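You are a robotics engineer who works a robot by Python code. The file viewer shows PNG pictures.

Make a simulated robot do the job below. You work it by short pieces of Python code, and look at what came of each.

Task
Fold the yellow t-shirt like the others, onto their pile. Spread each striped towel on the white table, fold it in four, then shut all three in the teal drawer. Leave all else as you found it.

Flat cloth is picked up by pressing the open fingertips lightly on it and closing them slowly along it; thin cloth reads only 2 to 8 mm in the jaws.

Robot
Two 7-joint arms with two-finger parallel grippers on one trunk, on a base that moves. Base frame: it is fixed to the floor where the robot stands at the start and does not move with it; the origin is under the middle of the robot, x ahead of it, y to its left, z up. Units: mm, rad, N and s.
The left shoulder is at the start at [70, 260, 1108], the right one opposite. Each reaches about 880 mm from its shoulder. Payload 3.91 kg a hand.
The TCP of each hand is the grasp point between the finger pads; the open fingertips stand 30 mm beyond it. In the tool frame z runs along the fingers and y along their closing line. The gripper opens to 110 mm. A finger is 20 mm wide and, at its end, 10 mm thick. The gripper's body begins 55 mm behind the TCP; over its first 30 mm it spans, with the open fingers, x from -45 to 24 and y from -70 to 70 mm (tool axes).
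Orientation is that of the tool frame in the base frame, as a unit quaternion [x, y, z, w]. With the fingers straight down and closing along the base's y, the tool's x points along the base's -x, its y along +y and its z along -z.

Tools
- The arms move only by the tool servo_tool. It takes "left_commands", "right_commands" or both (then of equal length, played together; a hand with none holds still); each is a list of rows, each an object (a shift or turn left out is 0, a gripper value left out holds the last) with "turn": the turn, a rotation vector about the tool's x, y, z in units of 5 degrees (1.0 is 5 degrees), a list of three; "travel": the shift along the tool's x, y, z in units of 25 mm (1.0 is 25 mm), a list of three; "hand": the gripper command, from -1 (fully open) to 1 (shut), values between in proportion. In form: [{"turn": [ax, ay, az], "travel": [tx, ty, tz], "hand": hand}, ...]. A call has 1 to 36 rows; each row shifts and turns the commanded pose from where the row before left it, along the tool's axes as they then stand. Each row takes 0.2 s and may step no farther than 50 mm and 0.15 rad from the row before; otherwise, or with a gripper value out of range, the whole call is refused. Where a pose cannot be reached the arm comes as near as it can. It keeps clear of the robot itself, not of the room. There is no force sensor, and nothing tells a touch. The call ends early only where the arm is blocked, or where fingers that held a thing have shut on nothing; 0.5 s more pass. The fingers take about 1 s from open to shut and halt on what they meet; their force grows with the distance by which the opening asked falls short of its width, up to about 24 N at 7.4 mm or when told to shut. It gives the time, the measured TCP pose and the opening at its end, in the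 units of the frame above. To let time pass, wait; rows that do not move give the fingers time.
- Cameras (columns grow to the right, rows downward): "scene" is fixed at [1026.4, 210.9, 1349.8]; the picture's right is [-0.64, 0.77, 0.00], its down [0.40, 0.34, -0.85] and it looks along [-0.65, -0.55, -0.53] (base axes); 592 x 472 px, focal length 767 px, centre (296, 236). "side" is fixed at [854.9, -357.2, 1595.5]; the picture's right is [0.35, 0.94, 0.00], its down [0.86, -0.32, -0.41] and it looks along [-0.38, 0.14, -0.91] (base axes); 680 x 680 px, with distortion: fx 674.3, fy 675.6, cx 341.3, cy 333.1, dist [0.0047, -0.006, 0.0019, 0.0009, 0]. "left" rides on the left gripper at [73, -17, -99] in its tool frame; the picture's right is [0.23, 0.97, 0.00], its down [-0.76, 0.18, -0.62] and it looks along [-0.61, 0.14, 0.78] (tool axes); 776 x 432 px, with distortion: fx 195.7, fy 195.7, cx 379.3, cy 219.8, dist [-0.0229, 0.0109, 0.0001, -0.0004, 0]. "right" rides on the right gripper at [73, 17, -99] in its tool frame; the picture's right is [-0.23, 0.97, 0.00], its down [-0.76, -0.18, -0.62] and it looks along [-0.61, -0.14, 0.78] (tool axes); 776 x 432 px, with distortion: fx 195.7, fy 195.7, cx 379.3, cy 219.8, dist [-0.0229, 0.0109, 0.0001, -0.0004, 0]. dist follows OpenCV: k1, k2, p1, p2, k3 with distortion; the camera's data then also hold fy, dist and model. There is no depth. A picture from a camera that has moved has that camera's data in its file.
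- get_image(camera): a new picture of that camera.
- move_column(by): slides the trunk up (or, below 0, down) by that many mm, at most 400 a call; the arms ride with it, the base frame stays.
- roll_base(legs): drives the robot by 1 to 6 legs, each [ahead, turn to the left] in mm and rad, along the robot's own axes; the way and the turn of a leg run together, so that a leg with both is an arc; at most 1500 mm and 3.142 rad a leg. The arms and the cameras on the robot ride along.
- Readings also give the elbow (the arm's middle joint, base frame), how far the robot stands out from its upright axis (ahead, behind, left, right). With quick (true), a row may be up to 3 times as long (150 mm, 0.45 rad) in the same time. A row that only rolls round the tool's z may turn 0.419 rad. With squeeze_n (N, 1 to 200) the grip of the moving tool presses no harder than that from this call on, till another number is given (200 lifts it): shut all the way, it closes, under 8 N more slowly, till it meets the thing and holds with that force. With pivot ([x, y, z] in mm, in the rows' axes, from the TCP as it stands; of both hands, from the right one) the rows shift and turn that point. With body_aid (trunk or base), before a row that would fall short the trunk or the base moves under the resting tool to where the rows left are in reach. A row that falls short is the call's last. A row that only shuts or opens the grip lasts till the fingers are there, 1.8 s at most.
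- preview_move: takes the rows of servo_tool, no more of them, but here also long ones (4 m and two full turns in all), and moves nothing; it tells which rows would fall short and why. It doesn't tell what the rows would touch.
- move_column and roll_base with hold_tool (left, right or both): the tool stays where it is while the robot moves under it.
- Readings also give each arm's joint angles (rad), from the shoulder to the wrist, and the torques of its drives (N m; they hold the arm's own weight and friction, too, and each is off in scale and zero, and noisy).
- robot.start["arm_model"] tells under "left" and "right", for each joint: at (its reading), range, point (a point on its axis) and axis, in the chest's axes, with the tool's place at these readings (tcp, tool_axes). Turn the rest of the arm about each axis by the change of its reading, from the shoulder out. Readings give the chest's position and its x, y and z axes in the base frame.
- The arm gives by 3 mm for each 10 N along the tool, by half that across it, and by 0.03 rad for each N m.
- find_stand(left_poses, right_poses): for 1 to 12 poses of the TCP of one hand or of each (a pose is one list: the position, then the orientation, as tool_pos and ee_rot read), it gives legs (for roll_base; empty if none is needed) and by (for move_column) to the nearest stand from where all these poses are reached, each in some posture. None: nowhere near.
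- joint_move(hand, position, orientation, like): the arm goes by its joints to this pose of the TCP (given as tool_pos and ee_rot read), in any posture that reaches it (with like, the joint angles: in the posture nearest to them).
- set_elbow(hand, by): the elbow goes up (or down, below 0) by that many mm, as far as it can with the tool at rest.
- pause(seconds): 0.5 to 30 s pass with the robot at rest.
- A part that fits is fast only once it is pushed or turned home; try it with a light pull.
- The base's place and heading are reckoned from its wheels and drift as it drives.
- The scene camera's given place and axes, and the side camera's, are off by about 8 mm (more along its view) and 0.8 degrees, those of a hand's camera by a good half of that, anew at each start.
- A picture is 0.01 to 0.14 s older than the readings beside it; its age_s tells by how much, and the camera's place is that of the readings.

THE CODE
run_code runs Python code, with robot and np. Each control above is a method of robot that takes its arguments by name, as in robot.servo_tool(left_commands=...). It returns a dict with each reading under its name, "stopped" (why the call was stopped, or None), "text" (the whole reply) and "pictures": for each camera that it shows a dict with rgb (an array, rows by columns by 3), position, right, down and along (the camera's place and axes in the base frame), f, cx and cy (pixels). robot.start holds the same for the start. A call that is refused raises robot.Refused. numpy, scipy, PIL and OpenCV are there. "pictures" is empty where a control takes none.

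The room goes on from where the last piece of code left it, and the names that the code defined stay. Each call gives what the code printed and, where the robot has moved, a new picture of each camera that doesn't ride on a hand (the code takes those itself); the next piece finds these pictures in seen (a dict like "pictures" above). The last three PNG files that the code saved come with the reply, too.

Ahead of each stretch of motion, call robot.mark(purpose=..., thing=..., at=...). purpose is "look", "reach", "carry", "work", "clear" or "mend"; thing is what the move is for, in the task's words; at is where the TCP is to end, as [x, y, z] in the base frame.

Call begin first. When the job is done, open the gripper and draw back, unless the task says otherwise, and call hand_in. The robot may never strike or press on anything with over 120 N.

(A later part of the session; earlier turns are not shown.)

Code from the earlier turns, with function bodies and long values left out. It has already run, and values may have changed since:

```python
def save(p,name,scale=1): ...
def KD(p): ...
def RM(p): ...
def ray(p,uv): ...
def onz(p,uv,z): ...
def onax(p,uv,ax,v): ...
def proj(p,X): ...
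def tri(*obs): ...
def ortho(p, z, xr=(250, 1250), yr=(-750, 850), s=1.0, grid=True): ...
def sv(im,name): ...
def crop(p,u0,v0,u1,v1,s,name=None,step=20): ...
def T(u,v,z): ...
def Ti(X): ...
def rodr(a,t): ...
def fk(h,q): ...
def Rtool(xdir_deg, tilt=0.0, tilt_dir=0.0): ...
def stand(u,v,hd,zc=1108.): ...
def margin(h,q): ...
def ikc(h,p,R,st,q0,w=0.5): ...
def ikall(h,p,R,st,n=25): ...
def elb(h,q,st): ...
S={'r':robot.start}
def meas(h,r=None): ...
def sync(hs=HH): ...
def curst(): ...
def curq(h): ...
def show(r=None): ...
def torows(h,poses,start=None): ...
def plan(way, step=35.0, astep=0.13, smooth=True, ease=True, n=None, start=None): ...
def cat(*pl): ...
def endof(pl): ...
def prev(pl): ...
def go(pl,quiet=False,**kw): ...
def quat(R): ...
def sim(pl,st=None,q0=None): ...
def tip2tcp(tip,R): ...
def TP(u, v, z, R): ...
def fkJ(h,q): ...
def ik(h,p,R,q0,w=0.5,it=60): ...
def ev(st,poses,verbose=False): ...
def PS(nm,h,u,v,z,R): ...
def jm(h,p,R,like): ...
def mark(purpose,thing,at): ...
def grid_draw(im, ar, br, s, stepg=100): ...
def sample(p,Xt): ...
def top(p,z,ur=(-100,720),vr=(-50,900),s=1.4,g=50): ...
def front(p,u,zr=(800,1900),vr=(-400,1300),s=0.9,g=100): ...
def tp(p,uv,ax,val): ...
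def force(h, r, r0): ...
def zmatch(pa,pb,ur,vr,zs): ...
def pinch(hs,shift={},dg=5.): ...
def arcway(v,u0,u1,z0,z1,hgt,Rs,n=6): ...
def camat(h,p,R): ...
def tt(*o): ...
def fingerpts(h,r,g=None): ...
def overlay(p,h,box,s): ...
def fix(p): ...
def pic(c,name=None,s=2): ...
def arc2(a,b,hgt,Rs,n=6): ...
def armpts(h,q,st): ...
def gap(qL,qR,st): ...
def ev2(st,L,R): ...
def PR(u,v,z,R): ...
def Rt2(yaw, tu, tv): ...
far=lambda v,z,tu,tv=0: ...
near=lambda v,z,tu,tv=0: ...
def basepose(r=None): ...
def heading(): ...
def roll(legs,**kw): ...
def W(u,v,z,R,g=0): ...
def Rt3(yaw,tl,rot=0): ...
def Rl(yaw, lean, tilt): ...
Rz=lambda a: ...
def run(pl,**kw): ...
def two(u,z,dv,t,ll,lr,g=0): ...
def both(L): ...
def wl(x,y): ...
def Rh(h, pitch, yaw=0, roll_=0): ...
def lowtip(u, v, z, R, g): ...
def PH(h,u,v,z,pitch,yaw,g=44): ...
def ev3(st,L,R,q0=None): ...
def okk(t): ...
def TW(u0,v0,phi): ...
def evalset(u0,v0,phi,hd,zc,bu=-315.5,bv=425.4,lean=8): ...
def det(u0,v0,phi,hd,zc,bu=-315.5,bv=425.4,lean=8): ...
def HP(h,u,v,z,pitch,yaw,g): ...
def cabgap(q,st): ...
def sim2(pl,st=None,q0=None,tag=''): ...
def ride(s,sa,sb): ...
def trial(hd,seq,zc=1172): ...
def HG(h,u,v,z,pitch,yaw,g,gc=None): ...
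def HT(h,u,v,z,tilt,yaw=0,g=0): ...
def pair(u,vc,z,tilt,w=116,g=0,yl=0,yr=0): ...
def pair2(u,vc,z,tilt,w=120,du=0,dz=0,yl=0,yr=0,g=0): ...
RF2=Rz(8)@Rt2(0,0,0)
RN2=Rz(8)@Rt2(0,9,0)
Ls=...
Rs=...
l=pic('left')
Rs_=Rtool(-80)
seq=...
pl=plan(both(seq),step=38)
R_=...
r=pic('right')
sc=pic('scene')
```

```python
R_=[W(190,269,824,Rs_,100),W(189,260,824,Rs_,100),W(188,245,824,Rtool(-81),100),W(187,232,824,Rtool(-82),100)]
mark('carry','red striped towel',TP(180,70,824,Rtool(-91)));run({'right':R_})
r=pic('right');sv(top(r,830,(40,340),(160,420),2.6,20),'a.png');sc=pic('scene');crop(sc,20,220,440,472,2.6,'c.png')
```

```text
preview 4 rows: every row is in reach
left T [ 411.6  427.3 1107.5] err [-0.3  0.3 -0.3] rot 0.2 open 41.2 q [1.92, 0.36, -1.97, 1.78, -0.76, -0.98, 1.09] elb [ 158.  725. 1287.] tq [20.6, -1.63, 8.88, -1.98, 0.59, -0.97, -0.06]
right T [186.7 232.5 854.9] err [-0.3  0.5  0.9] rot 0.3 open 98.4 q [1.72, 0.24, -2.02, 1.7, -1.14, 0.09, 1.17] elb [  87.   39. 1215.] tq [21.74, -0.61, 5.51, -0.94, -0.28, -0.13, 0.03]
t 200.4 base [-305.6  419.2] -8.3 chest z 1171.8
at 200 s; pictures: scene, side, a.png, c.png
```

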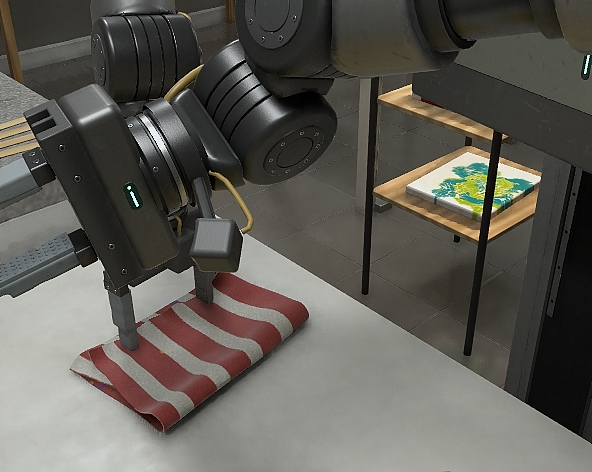

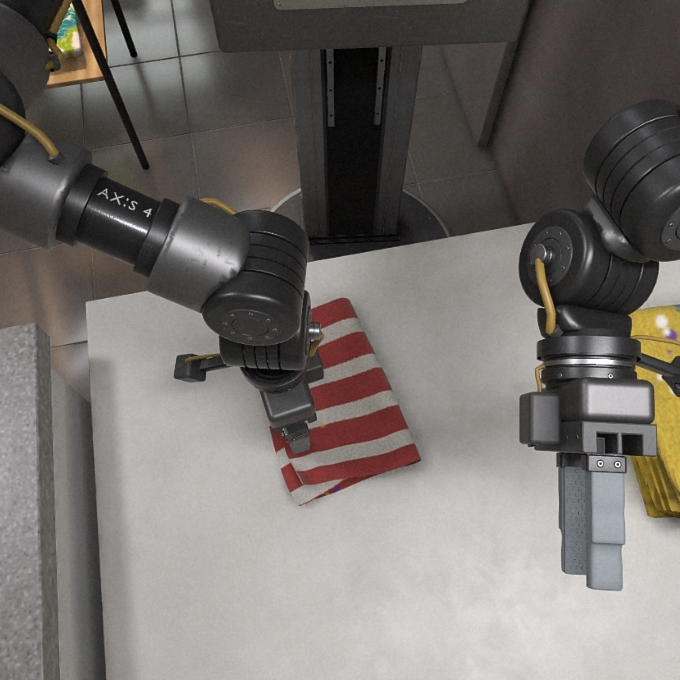

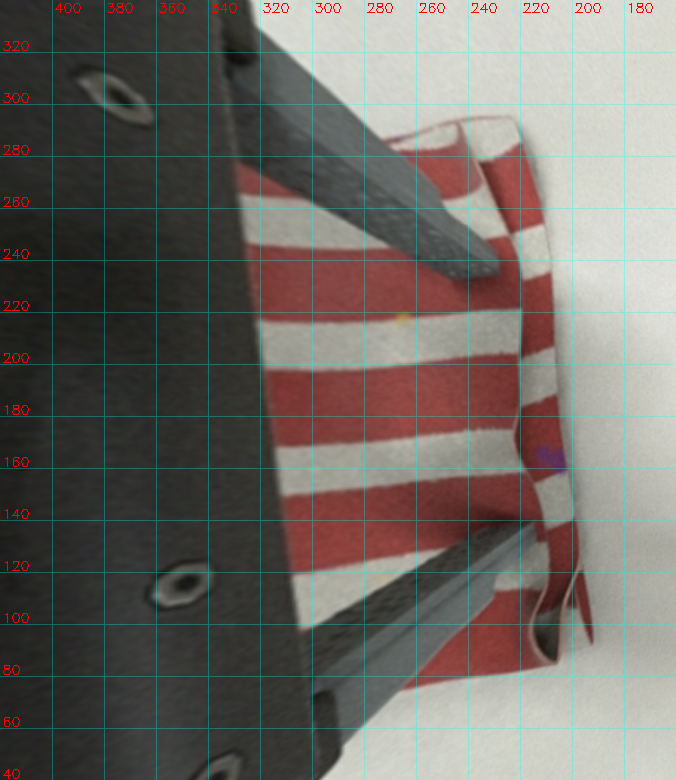

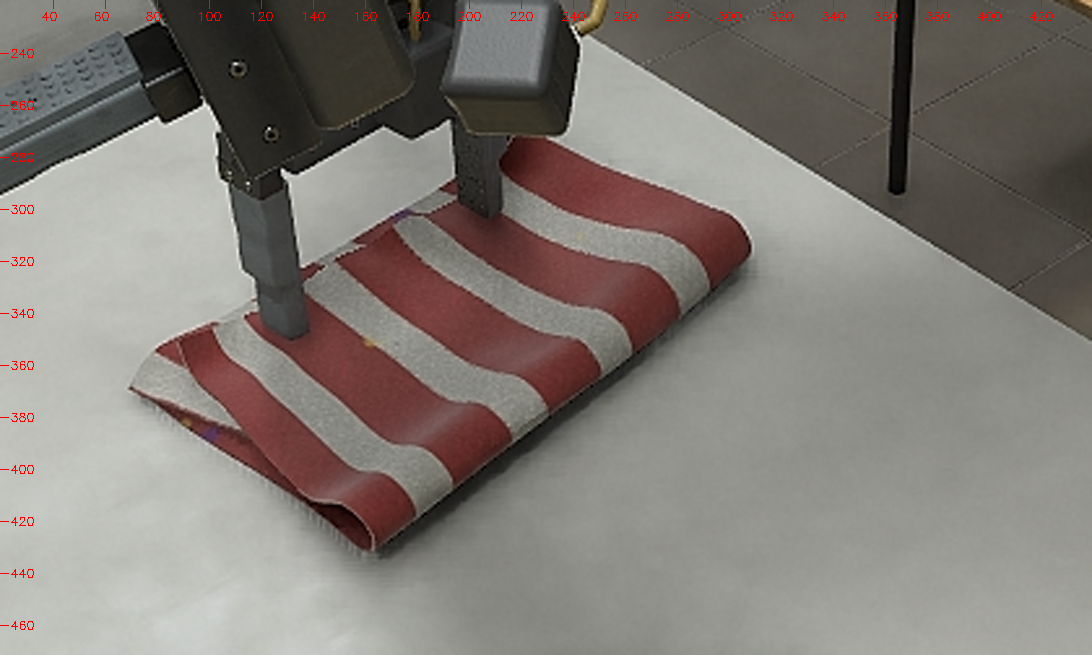

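```python
pl=plan({'right':[W(168,72,824,Rtool(-91),100)]},step=25)
mark('carry','red striped towel',pl['right'][-1][0]);run(pl)
L=HP('left',515,365,1165,25,-14,40);R_=HP('right',515,115,1168,25,0,40)
seq=[(HT('left',442,418,1102,77,-14,40),W(172,74,880,Rtool(-91),95)),(HT('left',470,395,1130,95,-14,40),HT('right',320,95,1020,50,0,65)),(L,R_)]
pl=plan(both(seq),step=42);sim2(pl)
mark('reach','green striped towel',R_[0]);run(pl)
PLa,PRa=pic('left'),pic('right');save(PLa,'a.png',1.6);save(PRa,'b.png',1.6)
sv(np.vstack([front(PLa,578,zr=(1150,1450),vr=(0,500),s=2,g=50),front(PRa,578,zr=(1150,1450),vr=(0,500),s=2,g=50)]),'c.png')
```

```text
preview 8 rows: every row is in reach
left T [ 411.6  427.5 1107.5] err [-0.2  0.5 -0.3] rot 0.2 open 41.2 q [1.92, 0.36, -1.97, 1.78, -0.76, -0.98, 1.09] elb [ 158.  725. 1288.] tq [20.87, -2.4, 8.54, -2.07, 0.83, -0.98, -0.12]
right T [167.4  72.6 854.9] err [-0.6  0.6  0.9] rot 0.3 open 98.4 q [1.75, 0.61, -2.09, 1.79, -1.14, 0.06, 1.03] elb [  20.  -84. 1217.] tq [20.91, -1.75, 5.8, -0.53, -0.32, -0.39, 0.11]
t 202.5 base [-305.6  419.2] -8.3 chest z 1172.7
 cab 182 gap 176 | l e0 m0.37(j3) [1.61, 0.16, -2.16, 1.2, 0.99, -0.99, -0.25] elb[180, 652, 1168] | r e0 m0.36(j5) [1.61, 0.4, -2.15, 1.18, 0.89, -0.72, -0.06] elb[65, -19, 1171]
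preview 18 rows: every row is in reach
left T [ 481.6  372.6 1171.2] err [-0.6 -0.6 -0.1] rot 0.2 open 41.2 q [1.83, 0.06, -2.56, 1.27, 0.77, -1.25, 0.29] elb [ 170.  620. 1244.] tq [24.63, -1.05, 5.93, -4.8, 1.11, -0.38, -0.19]
right T [ 480.6  114.5 1174.6] err [-0.5 -0.5  0.3] rot 0.3 open 41.4 q [1.62, 0.41, -2.14, 1.19, 0.88, -0.72, -0.06] elb [  64.  -21. 1170.] tq [27.42, -1.43, 6.93, -2.55, 1.71, -0.04, 0.13]
t 206.6 base [-305.6  419.2] -8.3 chest z 1170.8
at 207 s; pictures: scene, side, a.png, b.png, c.png
```

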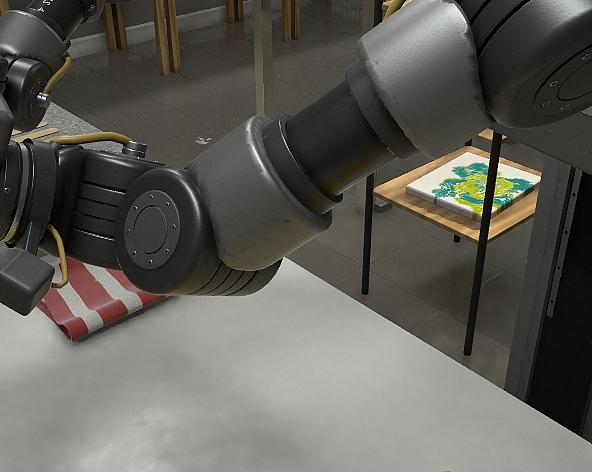

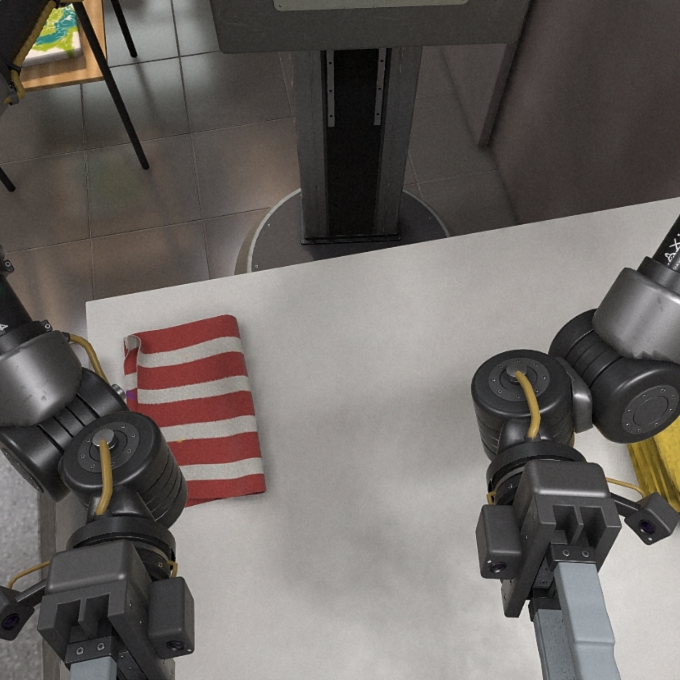

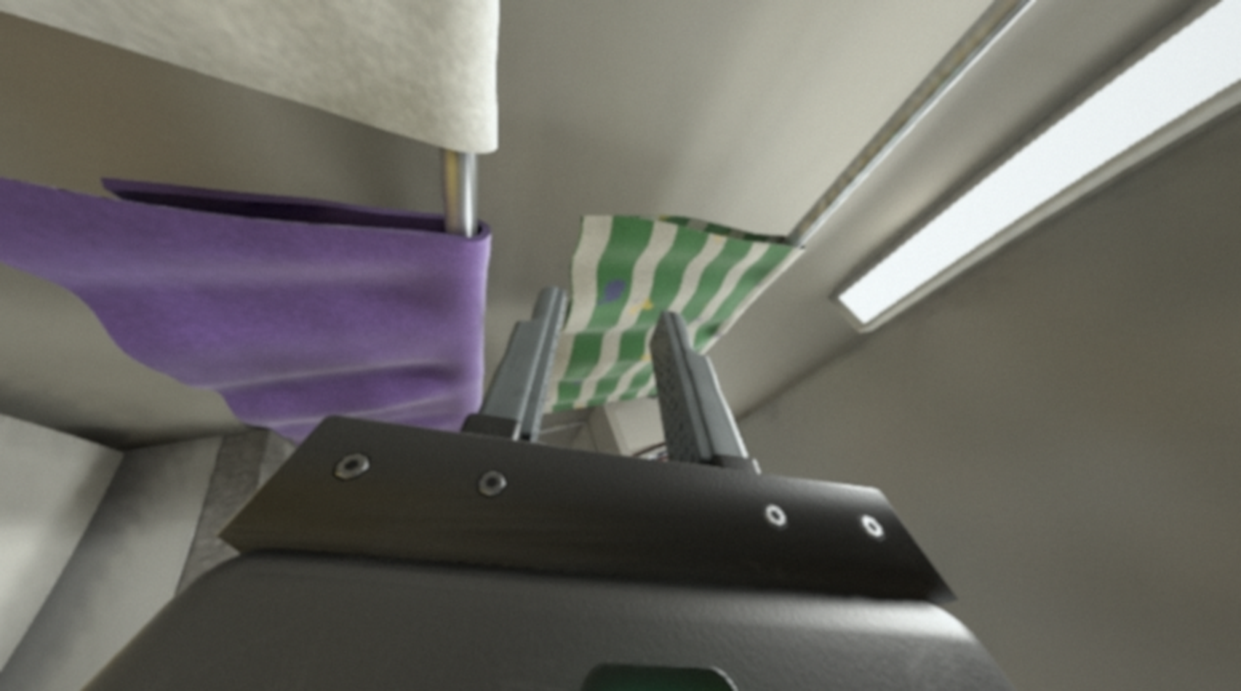

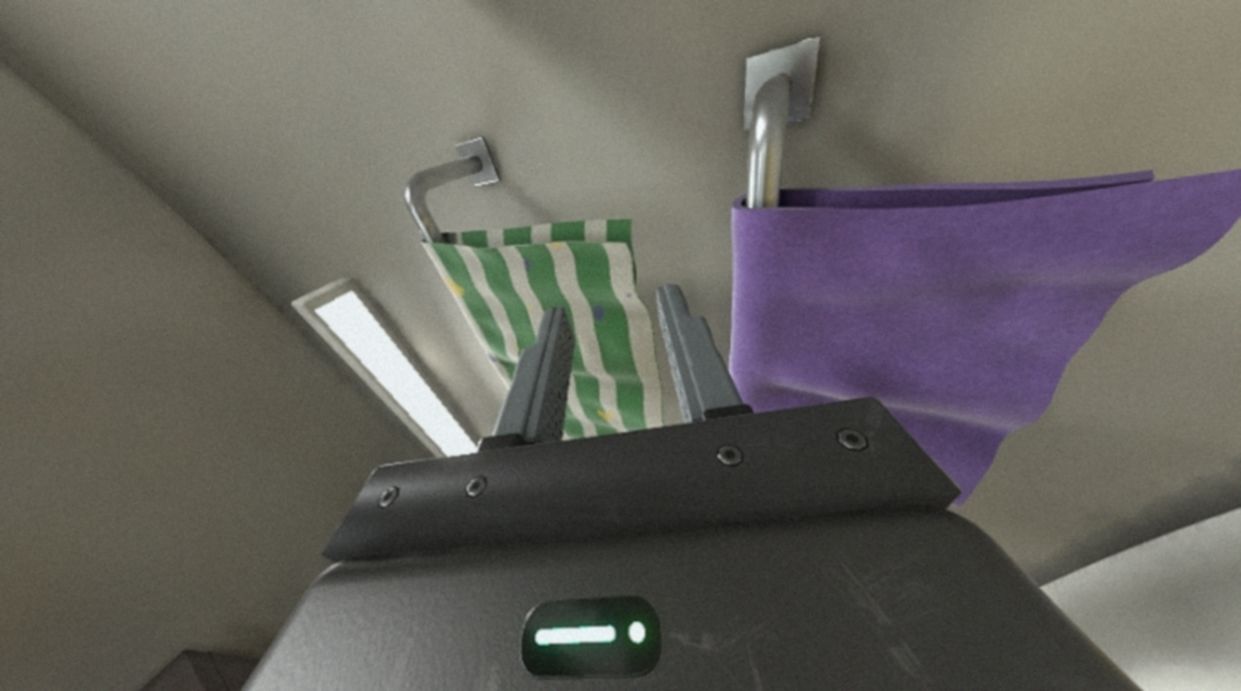

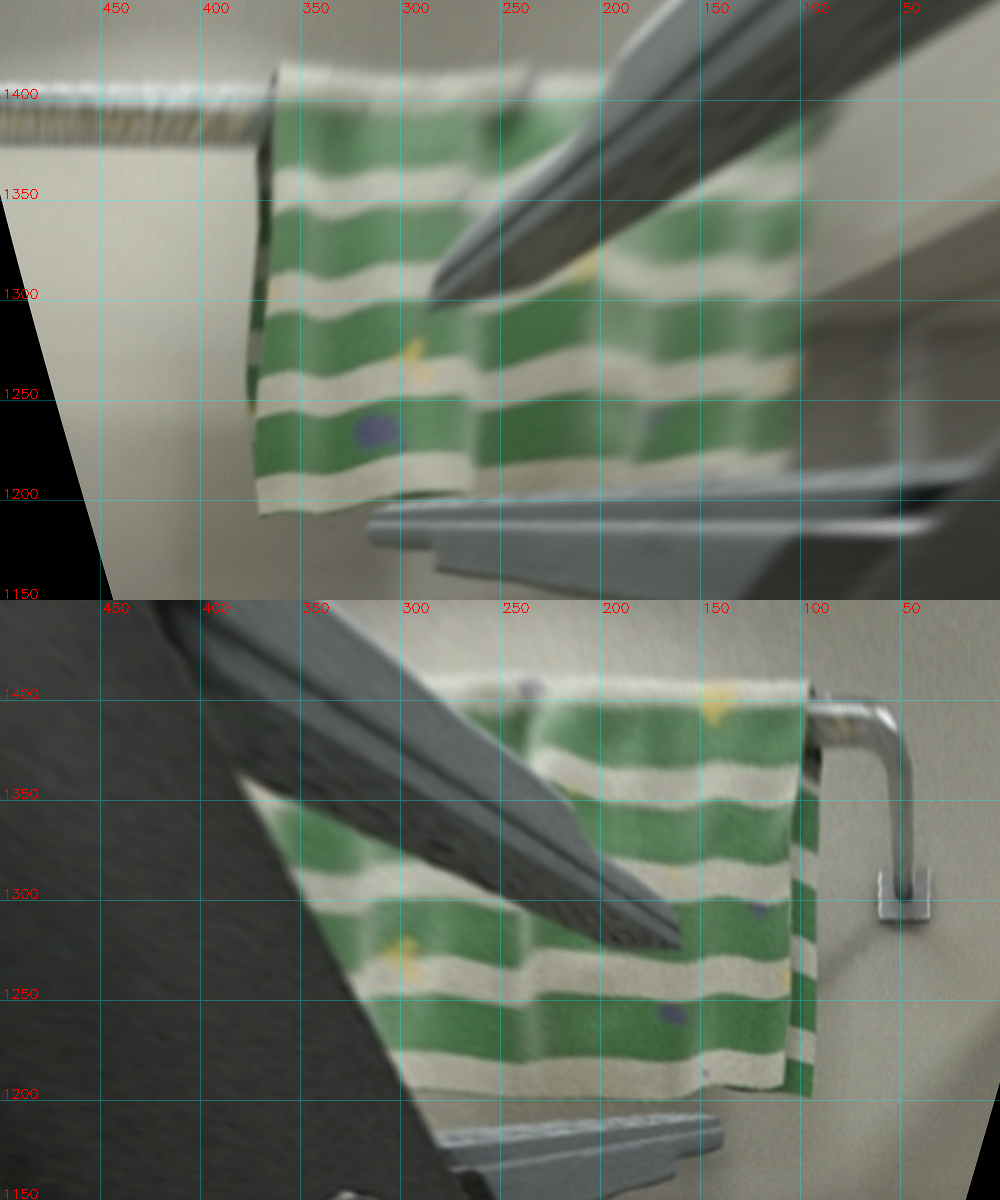

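```python
seq=[(HP('left',558,364,1178,25,-14,40),HP('right',556,121,1190,25,0,40)),(HP('left',596,353,1192,27,-14,40),HP('right',592,123,1205,27,0,40))]
pl=plan(both(seq),step=22);sim2(pl)
mark('reach','green striped towel',seq[-1][1][0]);run(pl)
PLc,PRc=pic('left'),pic('right')
crop(PLc,310,120,520,300,5,'a.png');crop(PRc,260,120,470,290,5,'b.png')
```

```text
cab 213 gap 156 | l e0 m0.40(j3) [1.55, 0.01, -2.05, 0.67, 0.66, -0.69, 0.08] elb[172, 594, 1147] | r e0 m0.44(j3) [1.55, 0.16, -2.05, 0.58, 0.65, -0.46, 0.22] elb[96, 66, 1150]
preview 6 rows: every row is in reach
left T [ 563.3  360.8 1196.7] err [ 0.3 -0.4 -0.4] rot 0.2 open 41.2 q [1.6, 0.0, -2.2, 0.68, 0.61, -0.78, 0.25] elb [ 172.  592. 1164.] tq [26.58, -2.6, 4.99, -2.96, 1.51, -0.52, -0.13]
right T [ 558.2  122.5 1210. ] err [ 0.3 -0.5 -0.1] rot 0.2 open 41.4 q [1.55, 0.16, -2.04, 0.57, 0.65, -0.45, 0.22] elb [  96.   67. 1149.] tq [29.52, 0.37, 3.62, -2.86, 1.81, -0.42, 0.01]
t 208.5 base [-305.6  419.2] -8.3 chest z 1172.1
at 209 s; pictures: scene, side, a.png, b.png
```

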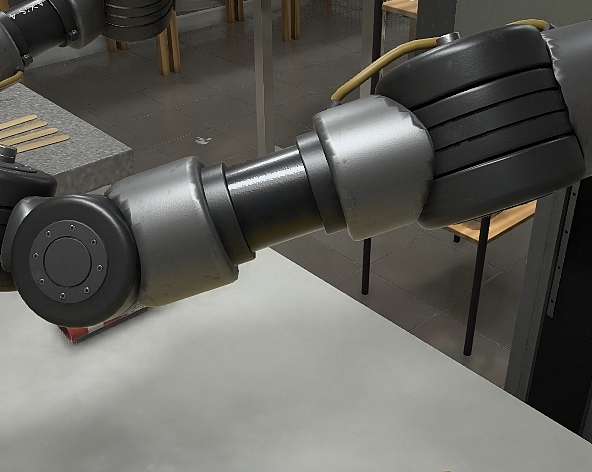

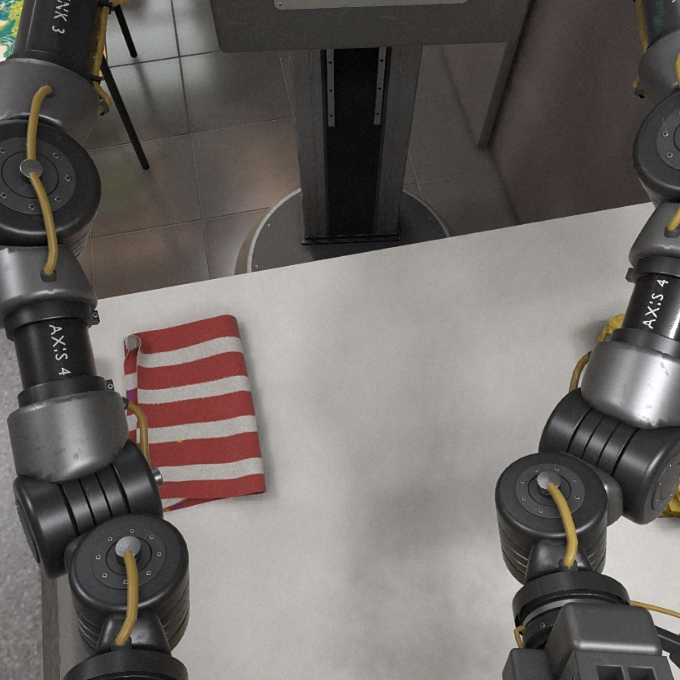

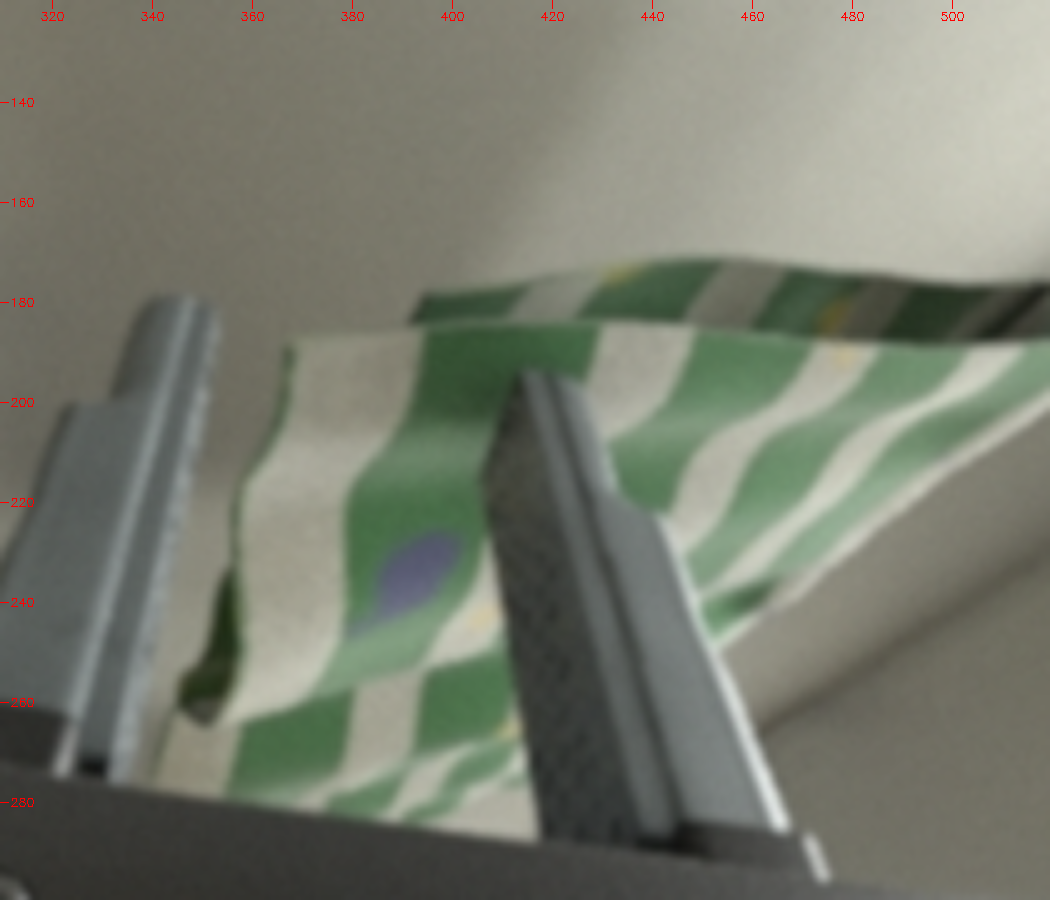

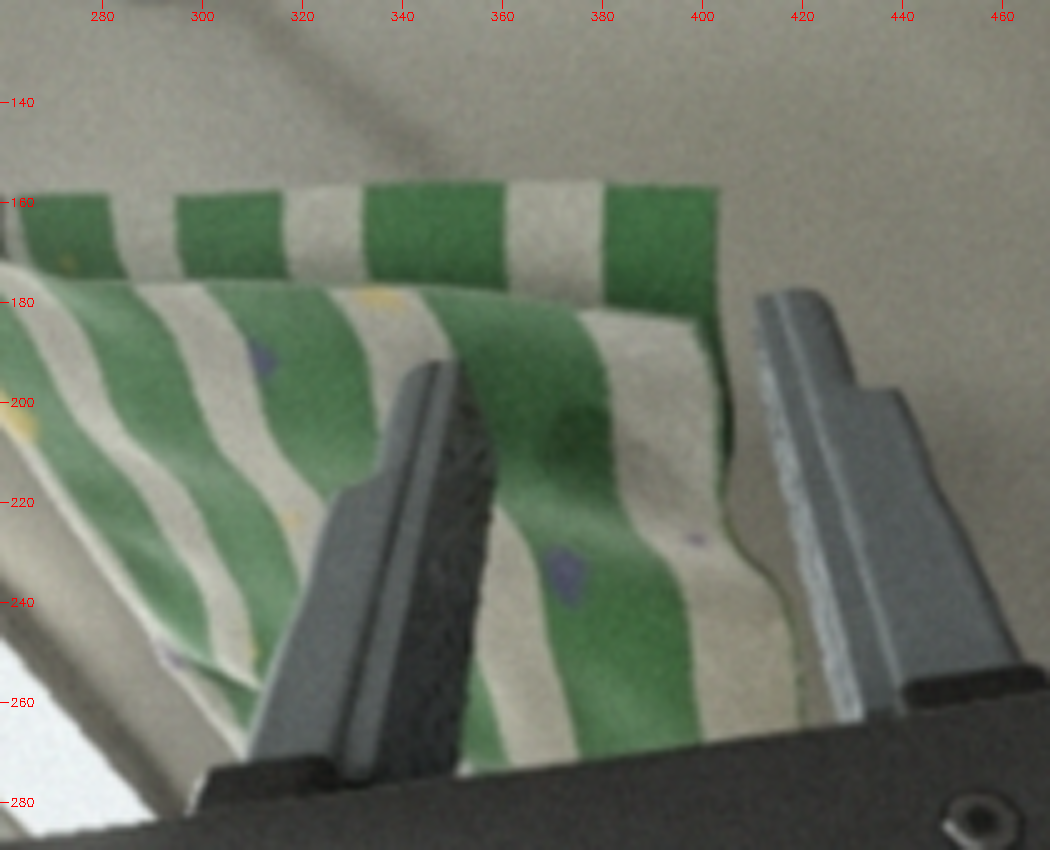

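```python
Ls=[HG('left',599,352,1201,29,-14,39),HG('left',600,352,1206,31,-14,31),HG('left',600,352,1210,31,-14,22),HG('left',599,352,1214,31,-14,14)]+[HG('left',597,353,1218,31,-14,4,0)]*3
Rs=[HG('right',595,123,1214,29,0,39),HG('right',596,123,1219,31,0,31),HG('right',596,123,1223,31,0,22),HG('right',595,123,1227,31,0,14)]+[HG('right',593,123,1231,31,0,4,0)]*3
mark('reach','green striped towel',Rs[-1][0])
pl={'left':Ls,'right':Rs};assert prev(pl);go(pl)
PLd,PRd=pic('left'),pic('right')
sv(np.hstack([crop(PLd,330,140,470,260,4),crop(PRd,310,140,450,260,4)]),'a.png')
```

```text
preview 7 rows: every row is in reach
left T [ 572.9  358.9 1204.8] err [ 0.2 -0.2 -0.5] rot 0.2 open 1.8 q [1.53, -0.09, -2.24, 0.41, 0.61, -0.69, 0.34] elb [ 162.  558. 1139.] tq [26.5, -2.42, 3.8, -4.24, 1.41, -0.41, -0.15]
right T [ 568.1  122.7 1218.1] err [ 0.2 -0.3 -0.2] rot 0.1 open 2.1 q [1.51, -0.01, -2.43, 0.15, 0.55, -0.5, 0.71] elb [ 102.  123. 1124.] tq [30.0, -0.83, 0.98, -5.69, 1.33, -0.7, 0.03]
t 211.0 base [-305.6  419.2] -8.3 chest z 1171.7
at 211 s; pictures: scene, side, a.png
```

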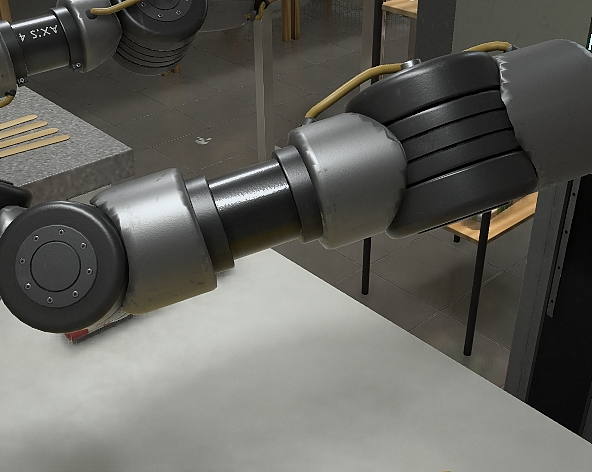

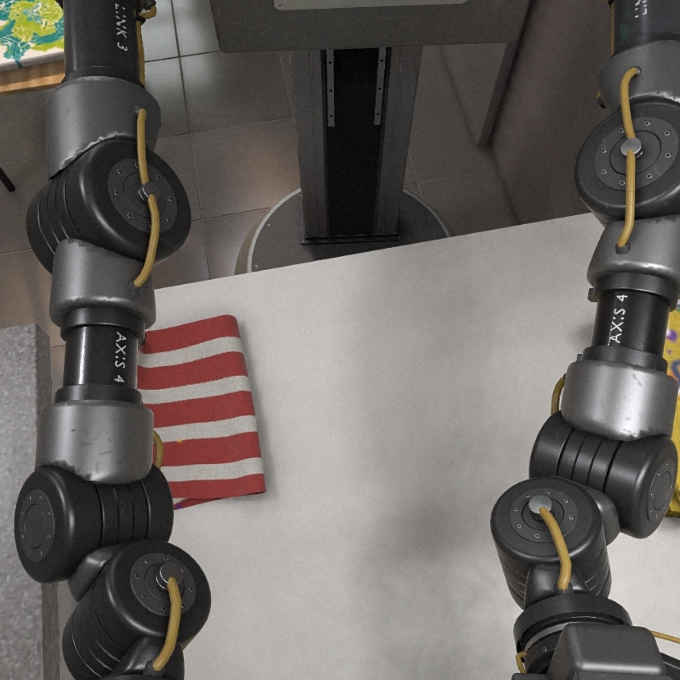

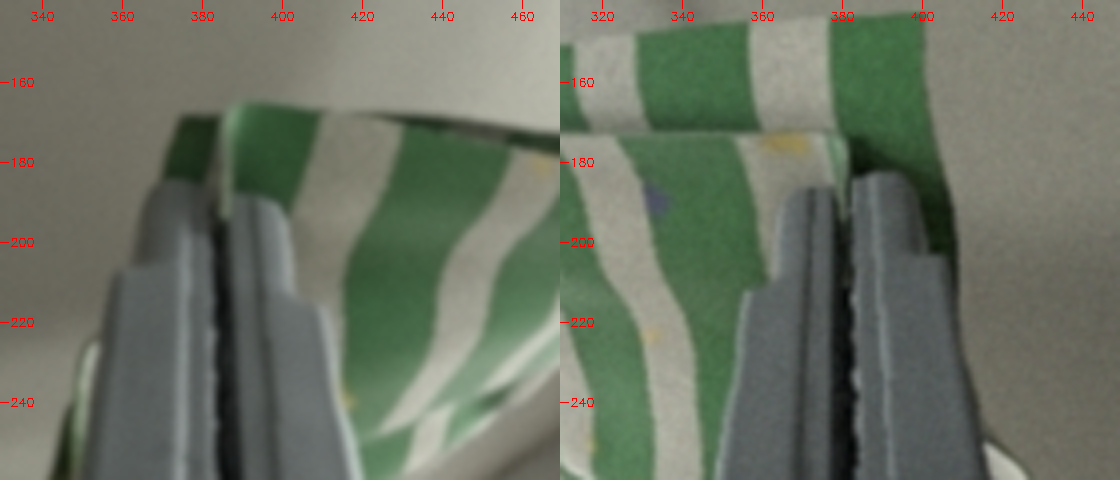

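```python
seq=[pair(545,248,1270,88,w=115,yr=6,yl=-16),pair(455,285,1325,62,w=117,yr=14,yl=-16),pair(340,345,1345,48,w=119,yr=20,yl=-14)]
mark('carry','green striped towel',seq[-1][0][0])
pl=plan(both(seq),step=32);sim2(pl);run(pl)
S['r']=robot.pause(seconds=1.5)
l=pic('left');r=pic('right');save(l,'a.png',1.4);save(r,'b.png',1.4)
```

```text
cab 168 gap 156 | l e0 m0.34(j1) [2.63, 0.27, -2.03, 1.5, -1.11, 0.27, 1.18] elb[3, 715, 1490] | r e0 m0.39(j5) [2.44, 0.34, -1.82, 1.31, -1.07, 0.33, 0.7] elb[-46, 21, 1446]
preview 14 rows: every row is in reach
left T [ 319.   468.6 1364.8] err [ 0.6 -0.8 -0.3] rot 0.4 open 1.8 q [2.43, 0.31, -1.63, 1.41, -1.45, 0.06, 1.04] elb [  54.  719. 1450.] tq [15.57, -1.58, 6.07, -4.22, 0.85, -0.82, -0.06]
right T [ 318.7  218.4 1365. ] err [-0.3  0.1 -0.1] rot 0.2 open 2.1 q [2.39, 0.35, -1.71, 1.28, -1.16, 0.28, 0.64] elb [ -35.   19. 1436.] tq [20.57, -1.58, 5.31, -3.98, 1.31, -0.53, 0.06]
t 215.4 base [-305.6  419.2] -8.3 chest z 1171.9
at 219 s; pictures: scene, side, a.png, b.png
```

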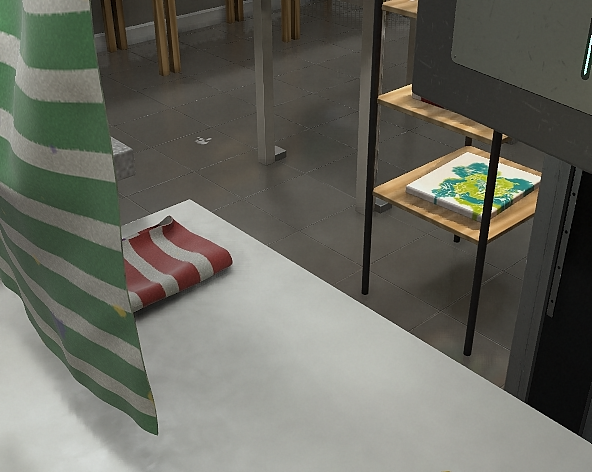

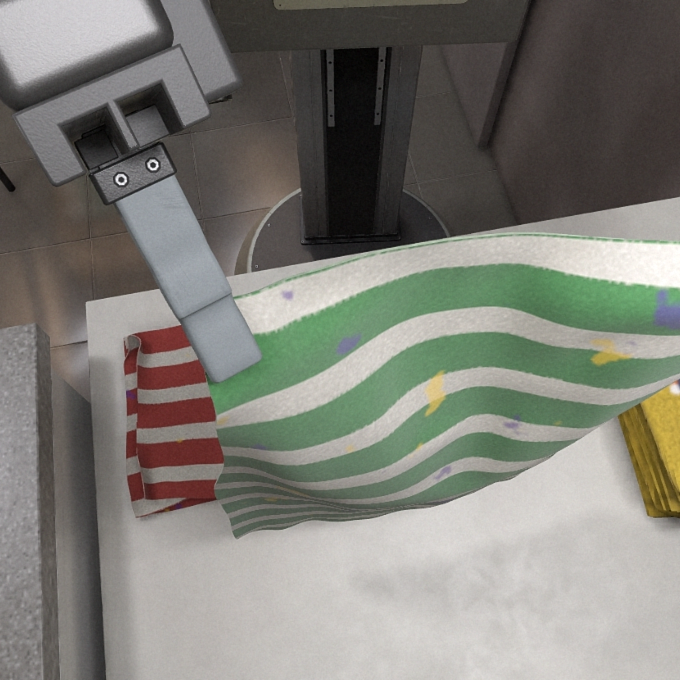

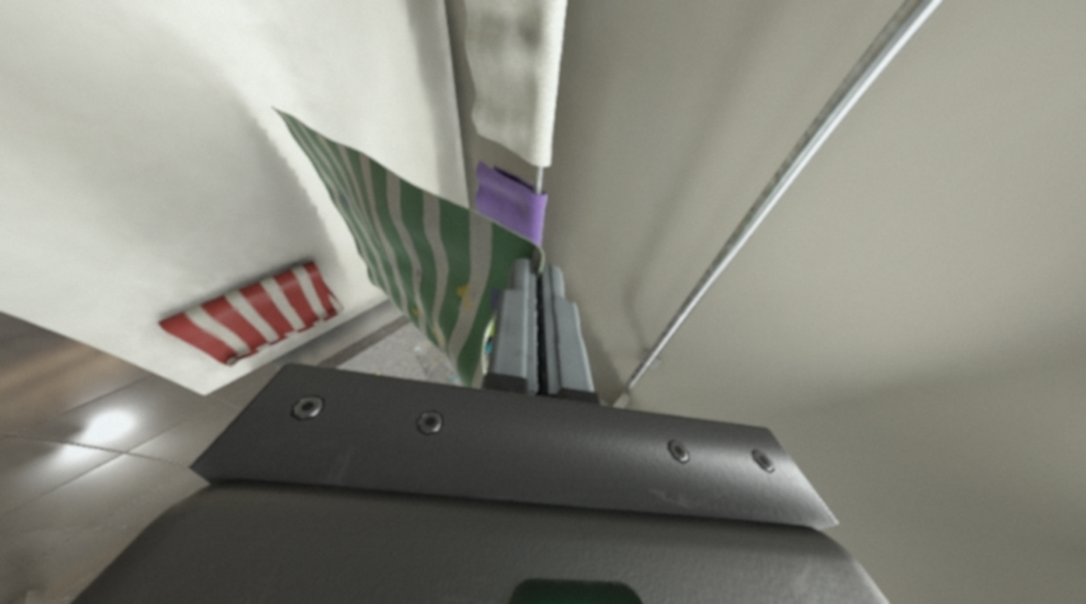

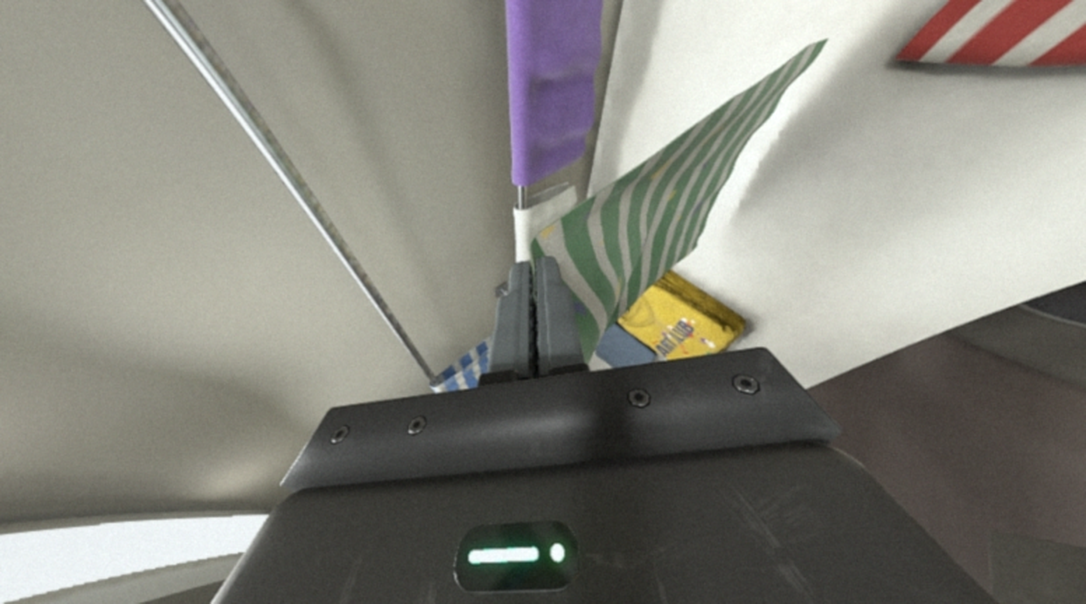

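```python
seq=[pair2(445,385,1328,58,121,0,-8,-10,20),pair2(515,404,1286,66,122,0,-17,-8,16),pair2(492,404,1228,64,123,3,-16,-6,14),pair2(402,404,1140,52,123,7,-12,-5,10),pair2(288,404,1028,36,123,11,-8,-3,6),pair2(180,404,921,19,123,15,-4,0,2),pair2(108,404,850,8,123,18,0),pair2(78,404,828,3,123,18,0)]
mark('carry','green striped towel',seq[-1][0][0])
pl=plan(both(seq),step=28);sim2(pl);run(pl)
l=pic('left');r=pic('right');s_=pic('side');sv(top(s_,826,(-50,620),(0,700),1.4),'c.png');sv(np.hstack([crop(l,330,140,470,260,4),crop(r,310,140,450,260,4)]),'a.png')
```

```text
cab 149 gap 112 | l e0 m0.15(j4) [1.83, 0.26, -2.18, 2.37, -1.04, -0.22, 2.12] elb[171, 691, 1251] | r e0 m0.40(j5) [1.81, 0.12, -2.1, 2.08, -1.03, -0.07, 1.75] elb[92, 83, 1248]
preview 30 rows: every row is in reach
left T [ 76.2 526.8 857.8] err [-0.2 -0.2 -0.2] rot 0.1 open 1.8 q [1.79, 0.29, -2.1, 2.37, -1.12, -0.22, 2.13] elb [ 174.  700. 1235.] tq [15.75, -1.33, 5.91, 0.54, 0.07, -0.06, -0.14]
right T [ 93.6 281.2 858.5] err [-0.9  0.2  0.5] rot 0.3 open 2.1 q [1.72, 0.17, -1.96, 2.08, -1.2, -0.1, 1.73] elb [  94.   66. 1214.] tq [18.75, 0.71, 5.54, -0.02, -0.01, -0.07, 0.09]
t 226.6 base [-305.6  419.2] -8.3 chest z 1170.5
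at 227 s; pictures: scene, side, c.png, a.png
```

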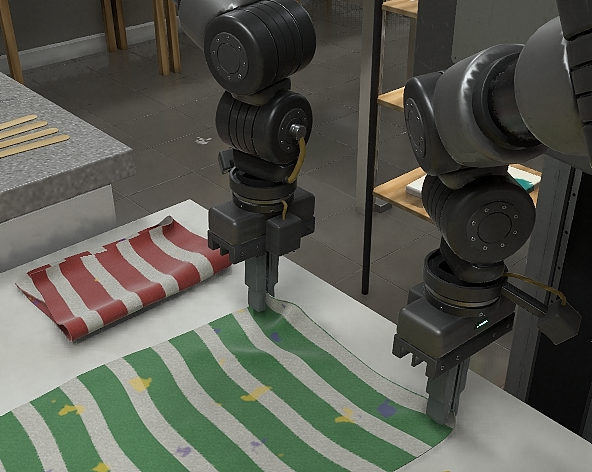

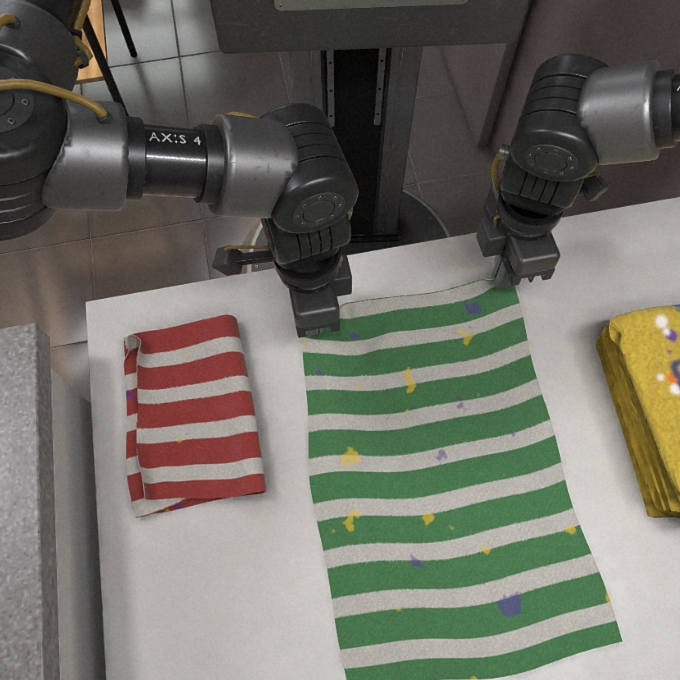

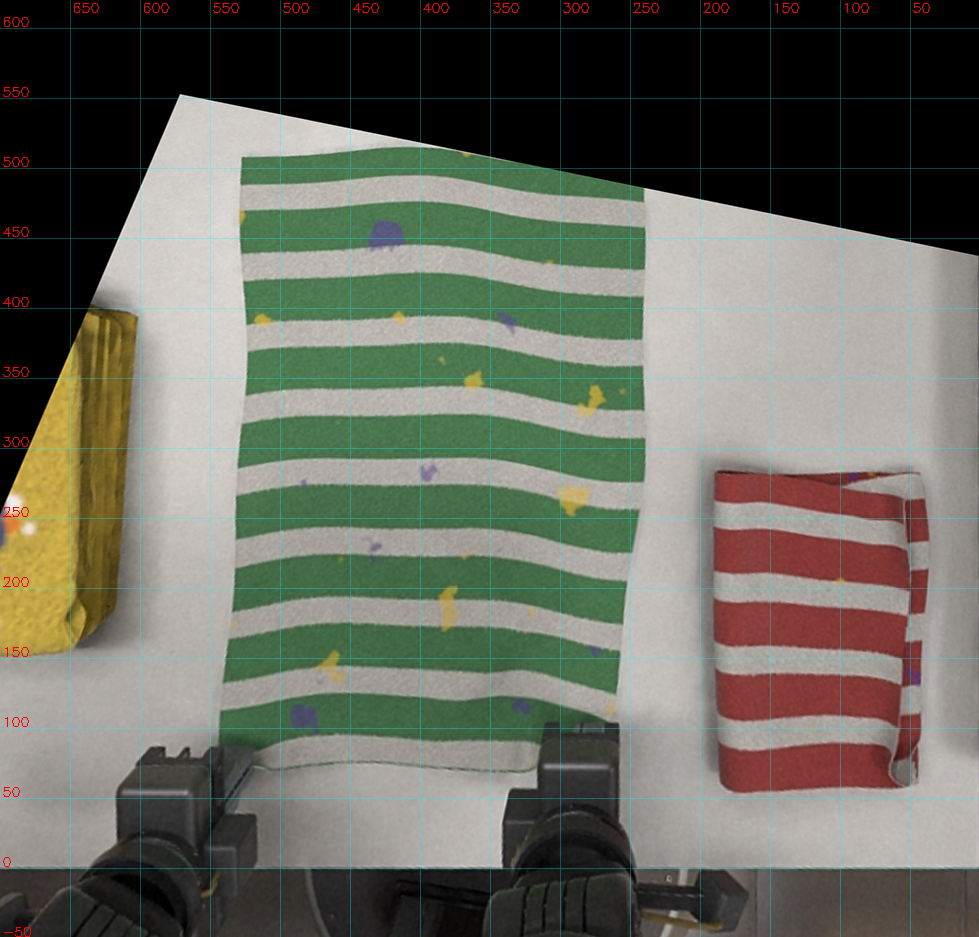

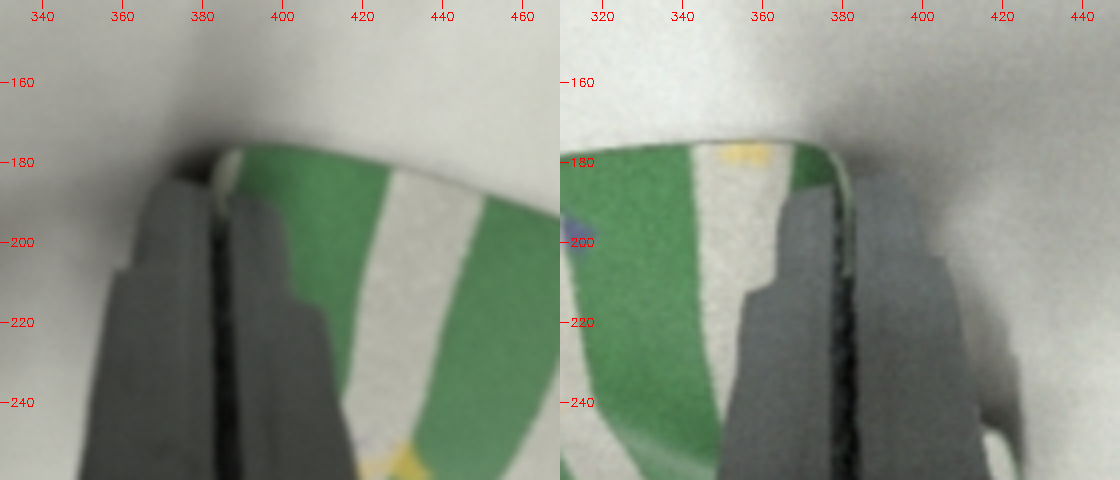

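```python
def pr(uL,uR,vL,vR,z,tilt,g): return (HT('left',uL,vL,z,tilt,0,g),HT('right',uR,vR,z,tilt,0,g))
seq=[pr(77,94,527,281,828,3,12),pr(73,90,527,281,828,2,18),pr(66,76,527,281,829,0,20),pr(56,58,527,280,832,-2,24),pr(50,48,527,279,846,-5,34),pr(58,54,527,278,876,-5,44)]
mark('clear','green striped towel',seq[-1][0][0])
pl=both(seq);sim2(pl);run(pl)
S['r']=robot.pause(seconds=0.8)
l=pic('left');r=pic('right');s_=pic('side');sv(np.vstack([top(l,824,(0,200),(400,640),3.5,20),top(r,824,(0,200),(160,400),3.5,20)]),'a.png');sv(top(s_,826,(-50,620),(0,700),1.4),'c.png')
```

```text
cab 185 gap 112 | l e0 m0.13(j4) [1.93, 0.34, -2.07, 2.39, -1.03, 0.05, 2.1] elb[159, 719, 1285] | r e0 m0.34(j4) [1.9, 0.17, -2.01, 2.17, -1.05, 0.15, 1.81] elb[80, 68, 1281]
preview 6 rows: every row is in reach
left T [ 60.9 527.  906.2] err [0.3 0.  0.3] rot 0.2 open 43.9 q [1.9, 0.35, -2.03, 2.39, -1.07, 0.04, 2.1] elb [ 161.  722. 1277.] tq [16.39, -2.77, 6.03, 0.28, 0.08, -0.15, -0.1]
right T [ 56.  278.1 905.4] err [-0.6  0.1 -0.5] rot 0.1 open 44.2 q [1.79, 0.2, -1.87, 2.17, -1.22, 0.12, 1.8] elb [  87.   54. 1246.] tq [19.38, -0.34, 6.62, -0.23, 0.07, -0.04, 0.12]
t 228.5 base [-305.6  419.2] -8.3 chest z 1172.9
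at 229 s; pictures: scene, side, a.png, c.png
```

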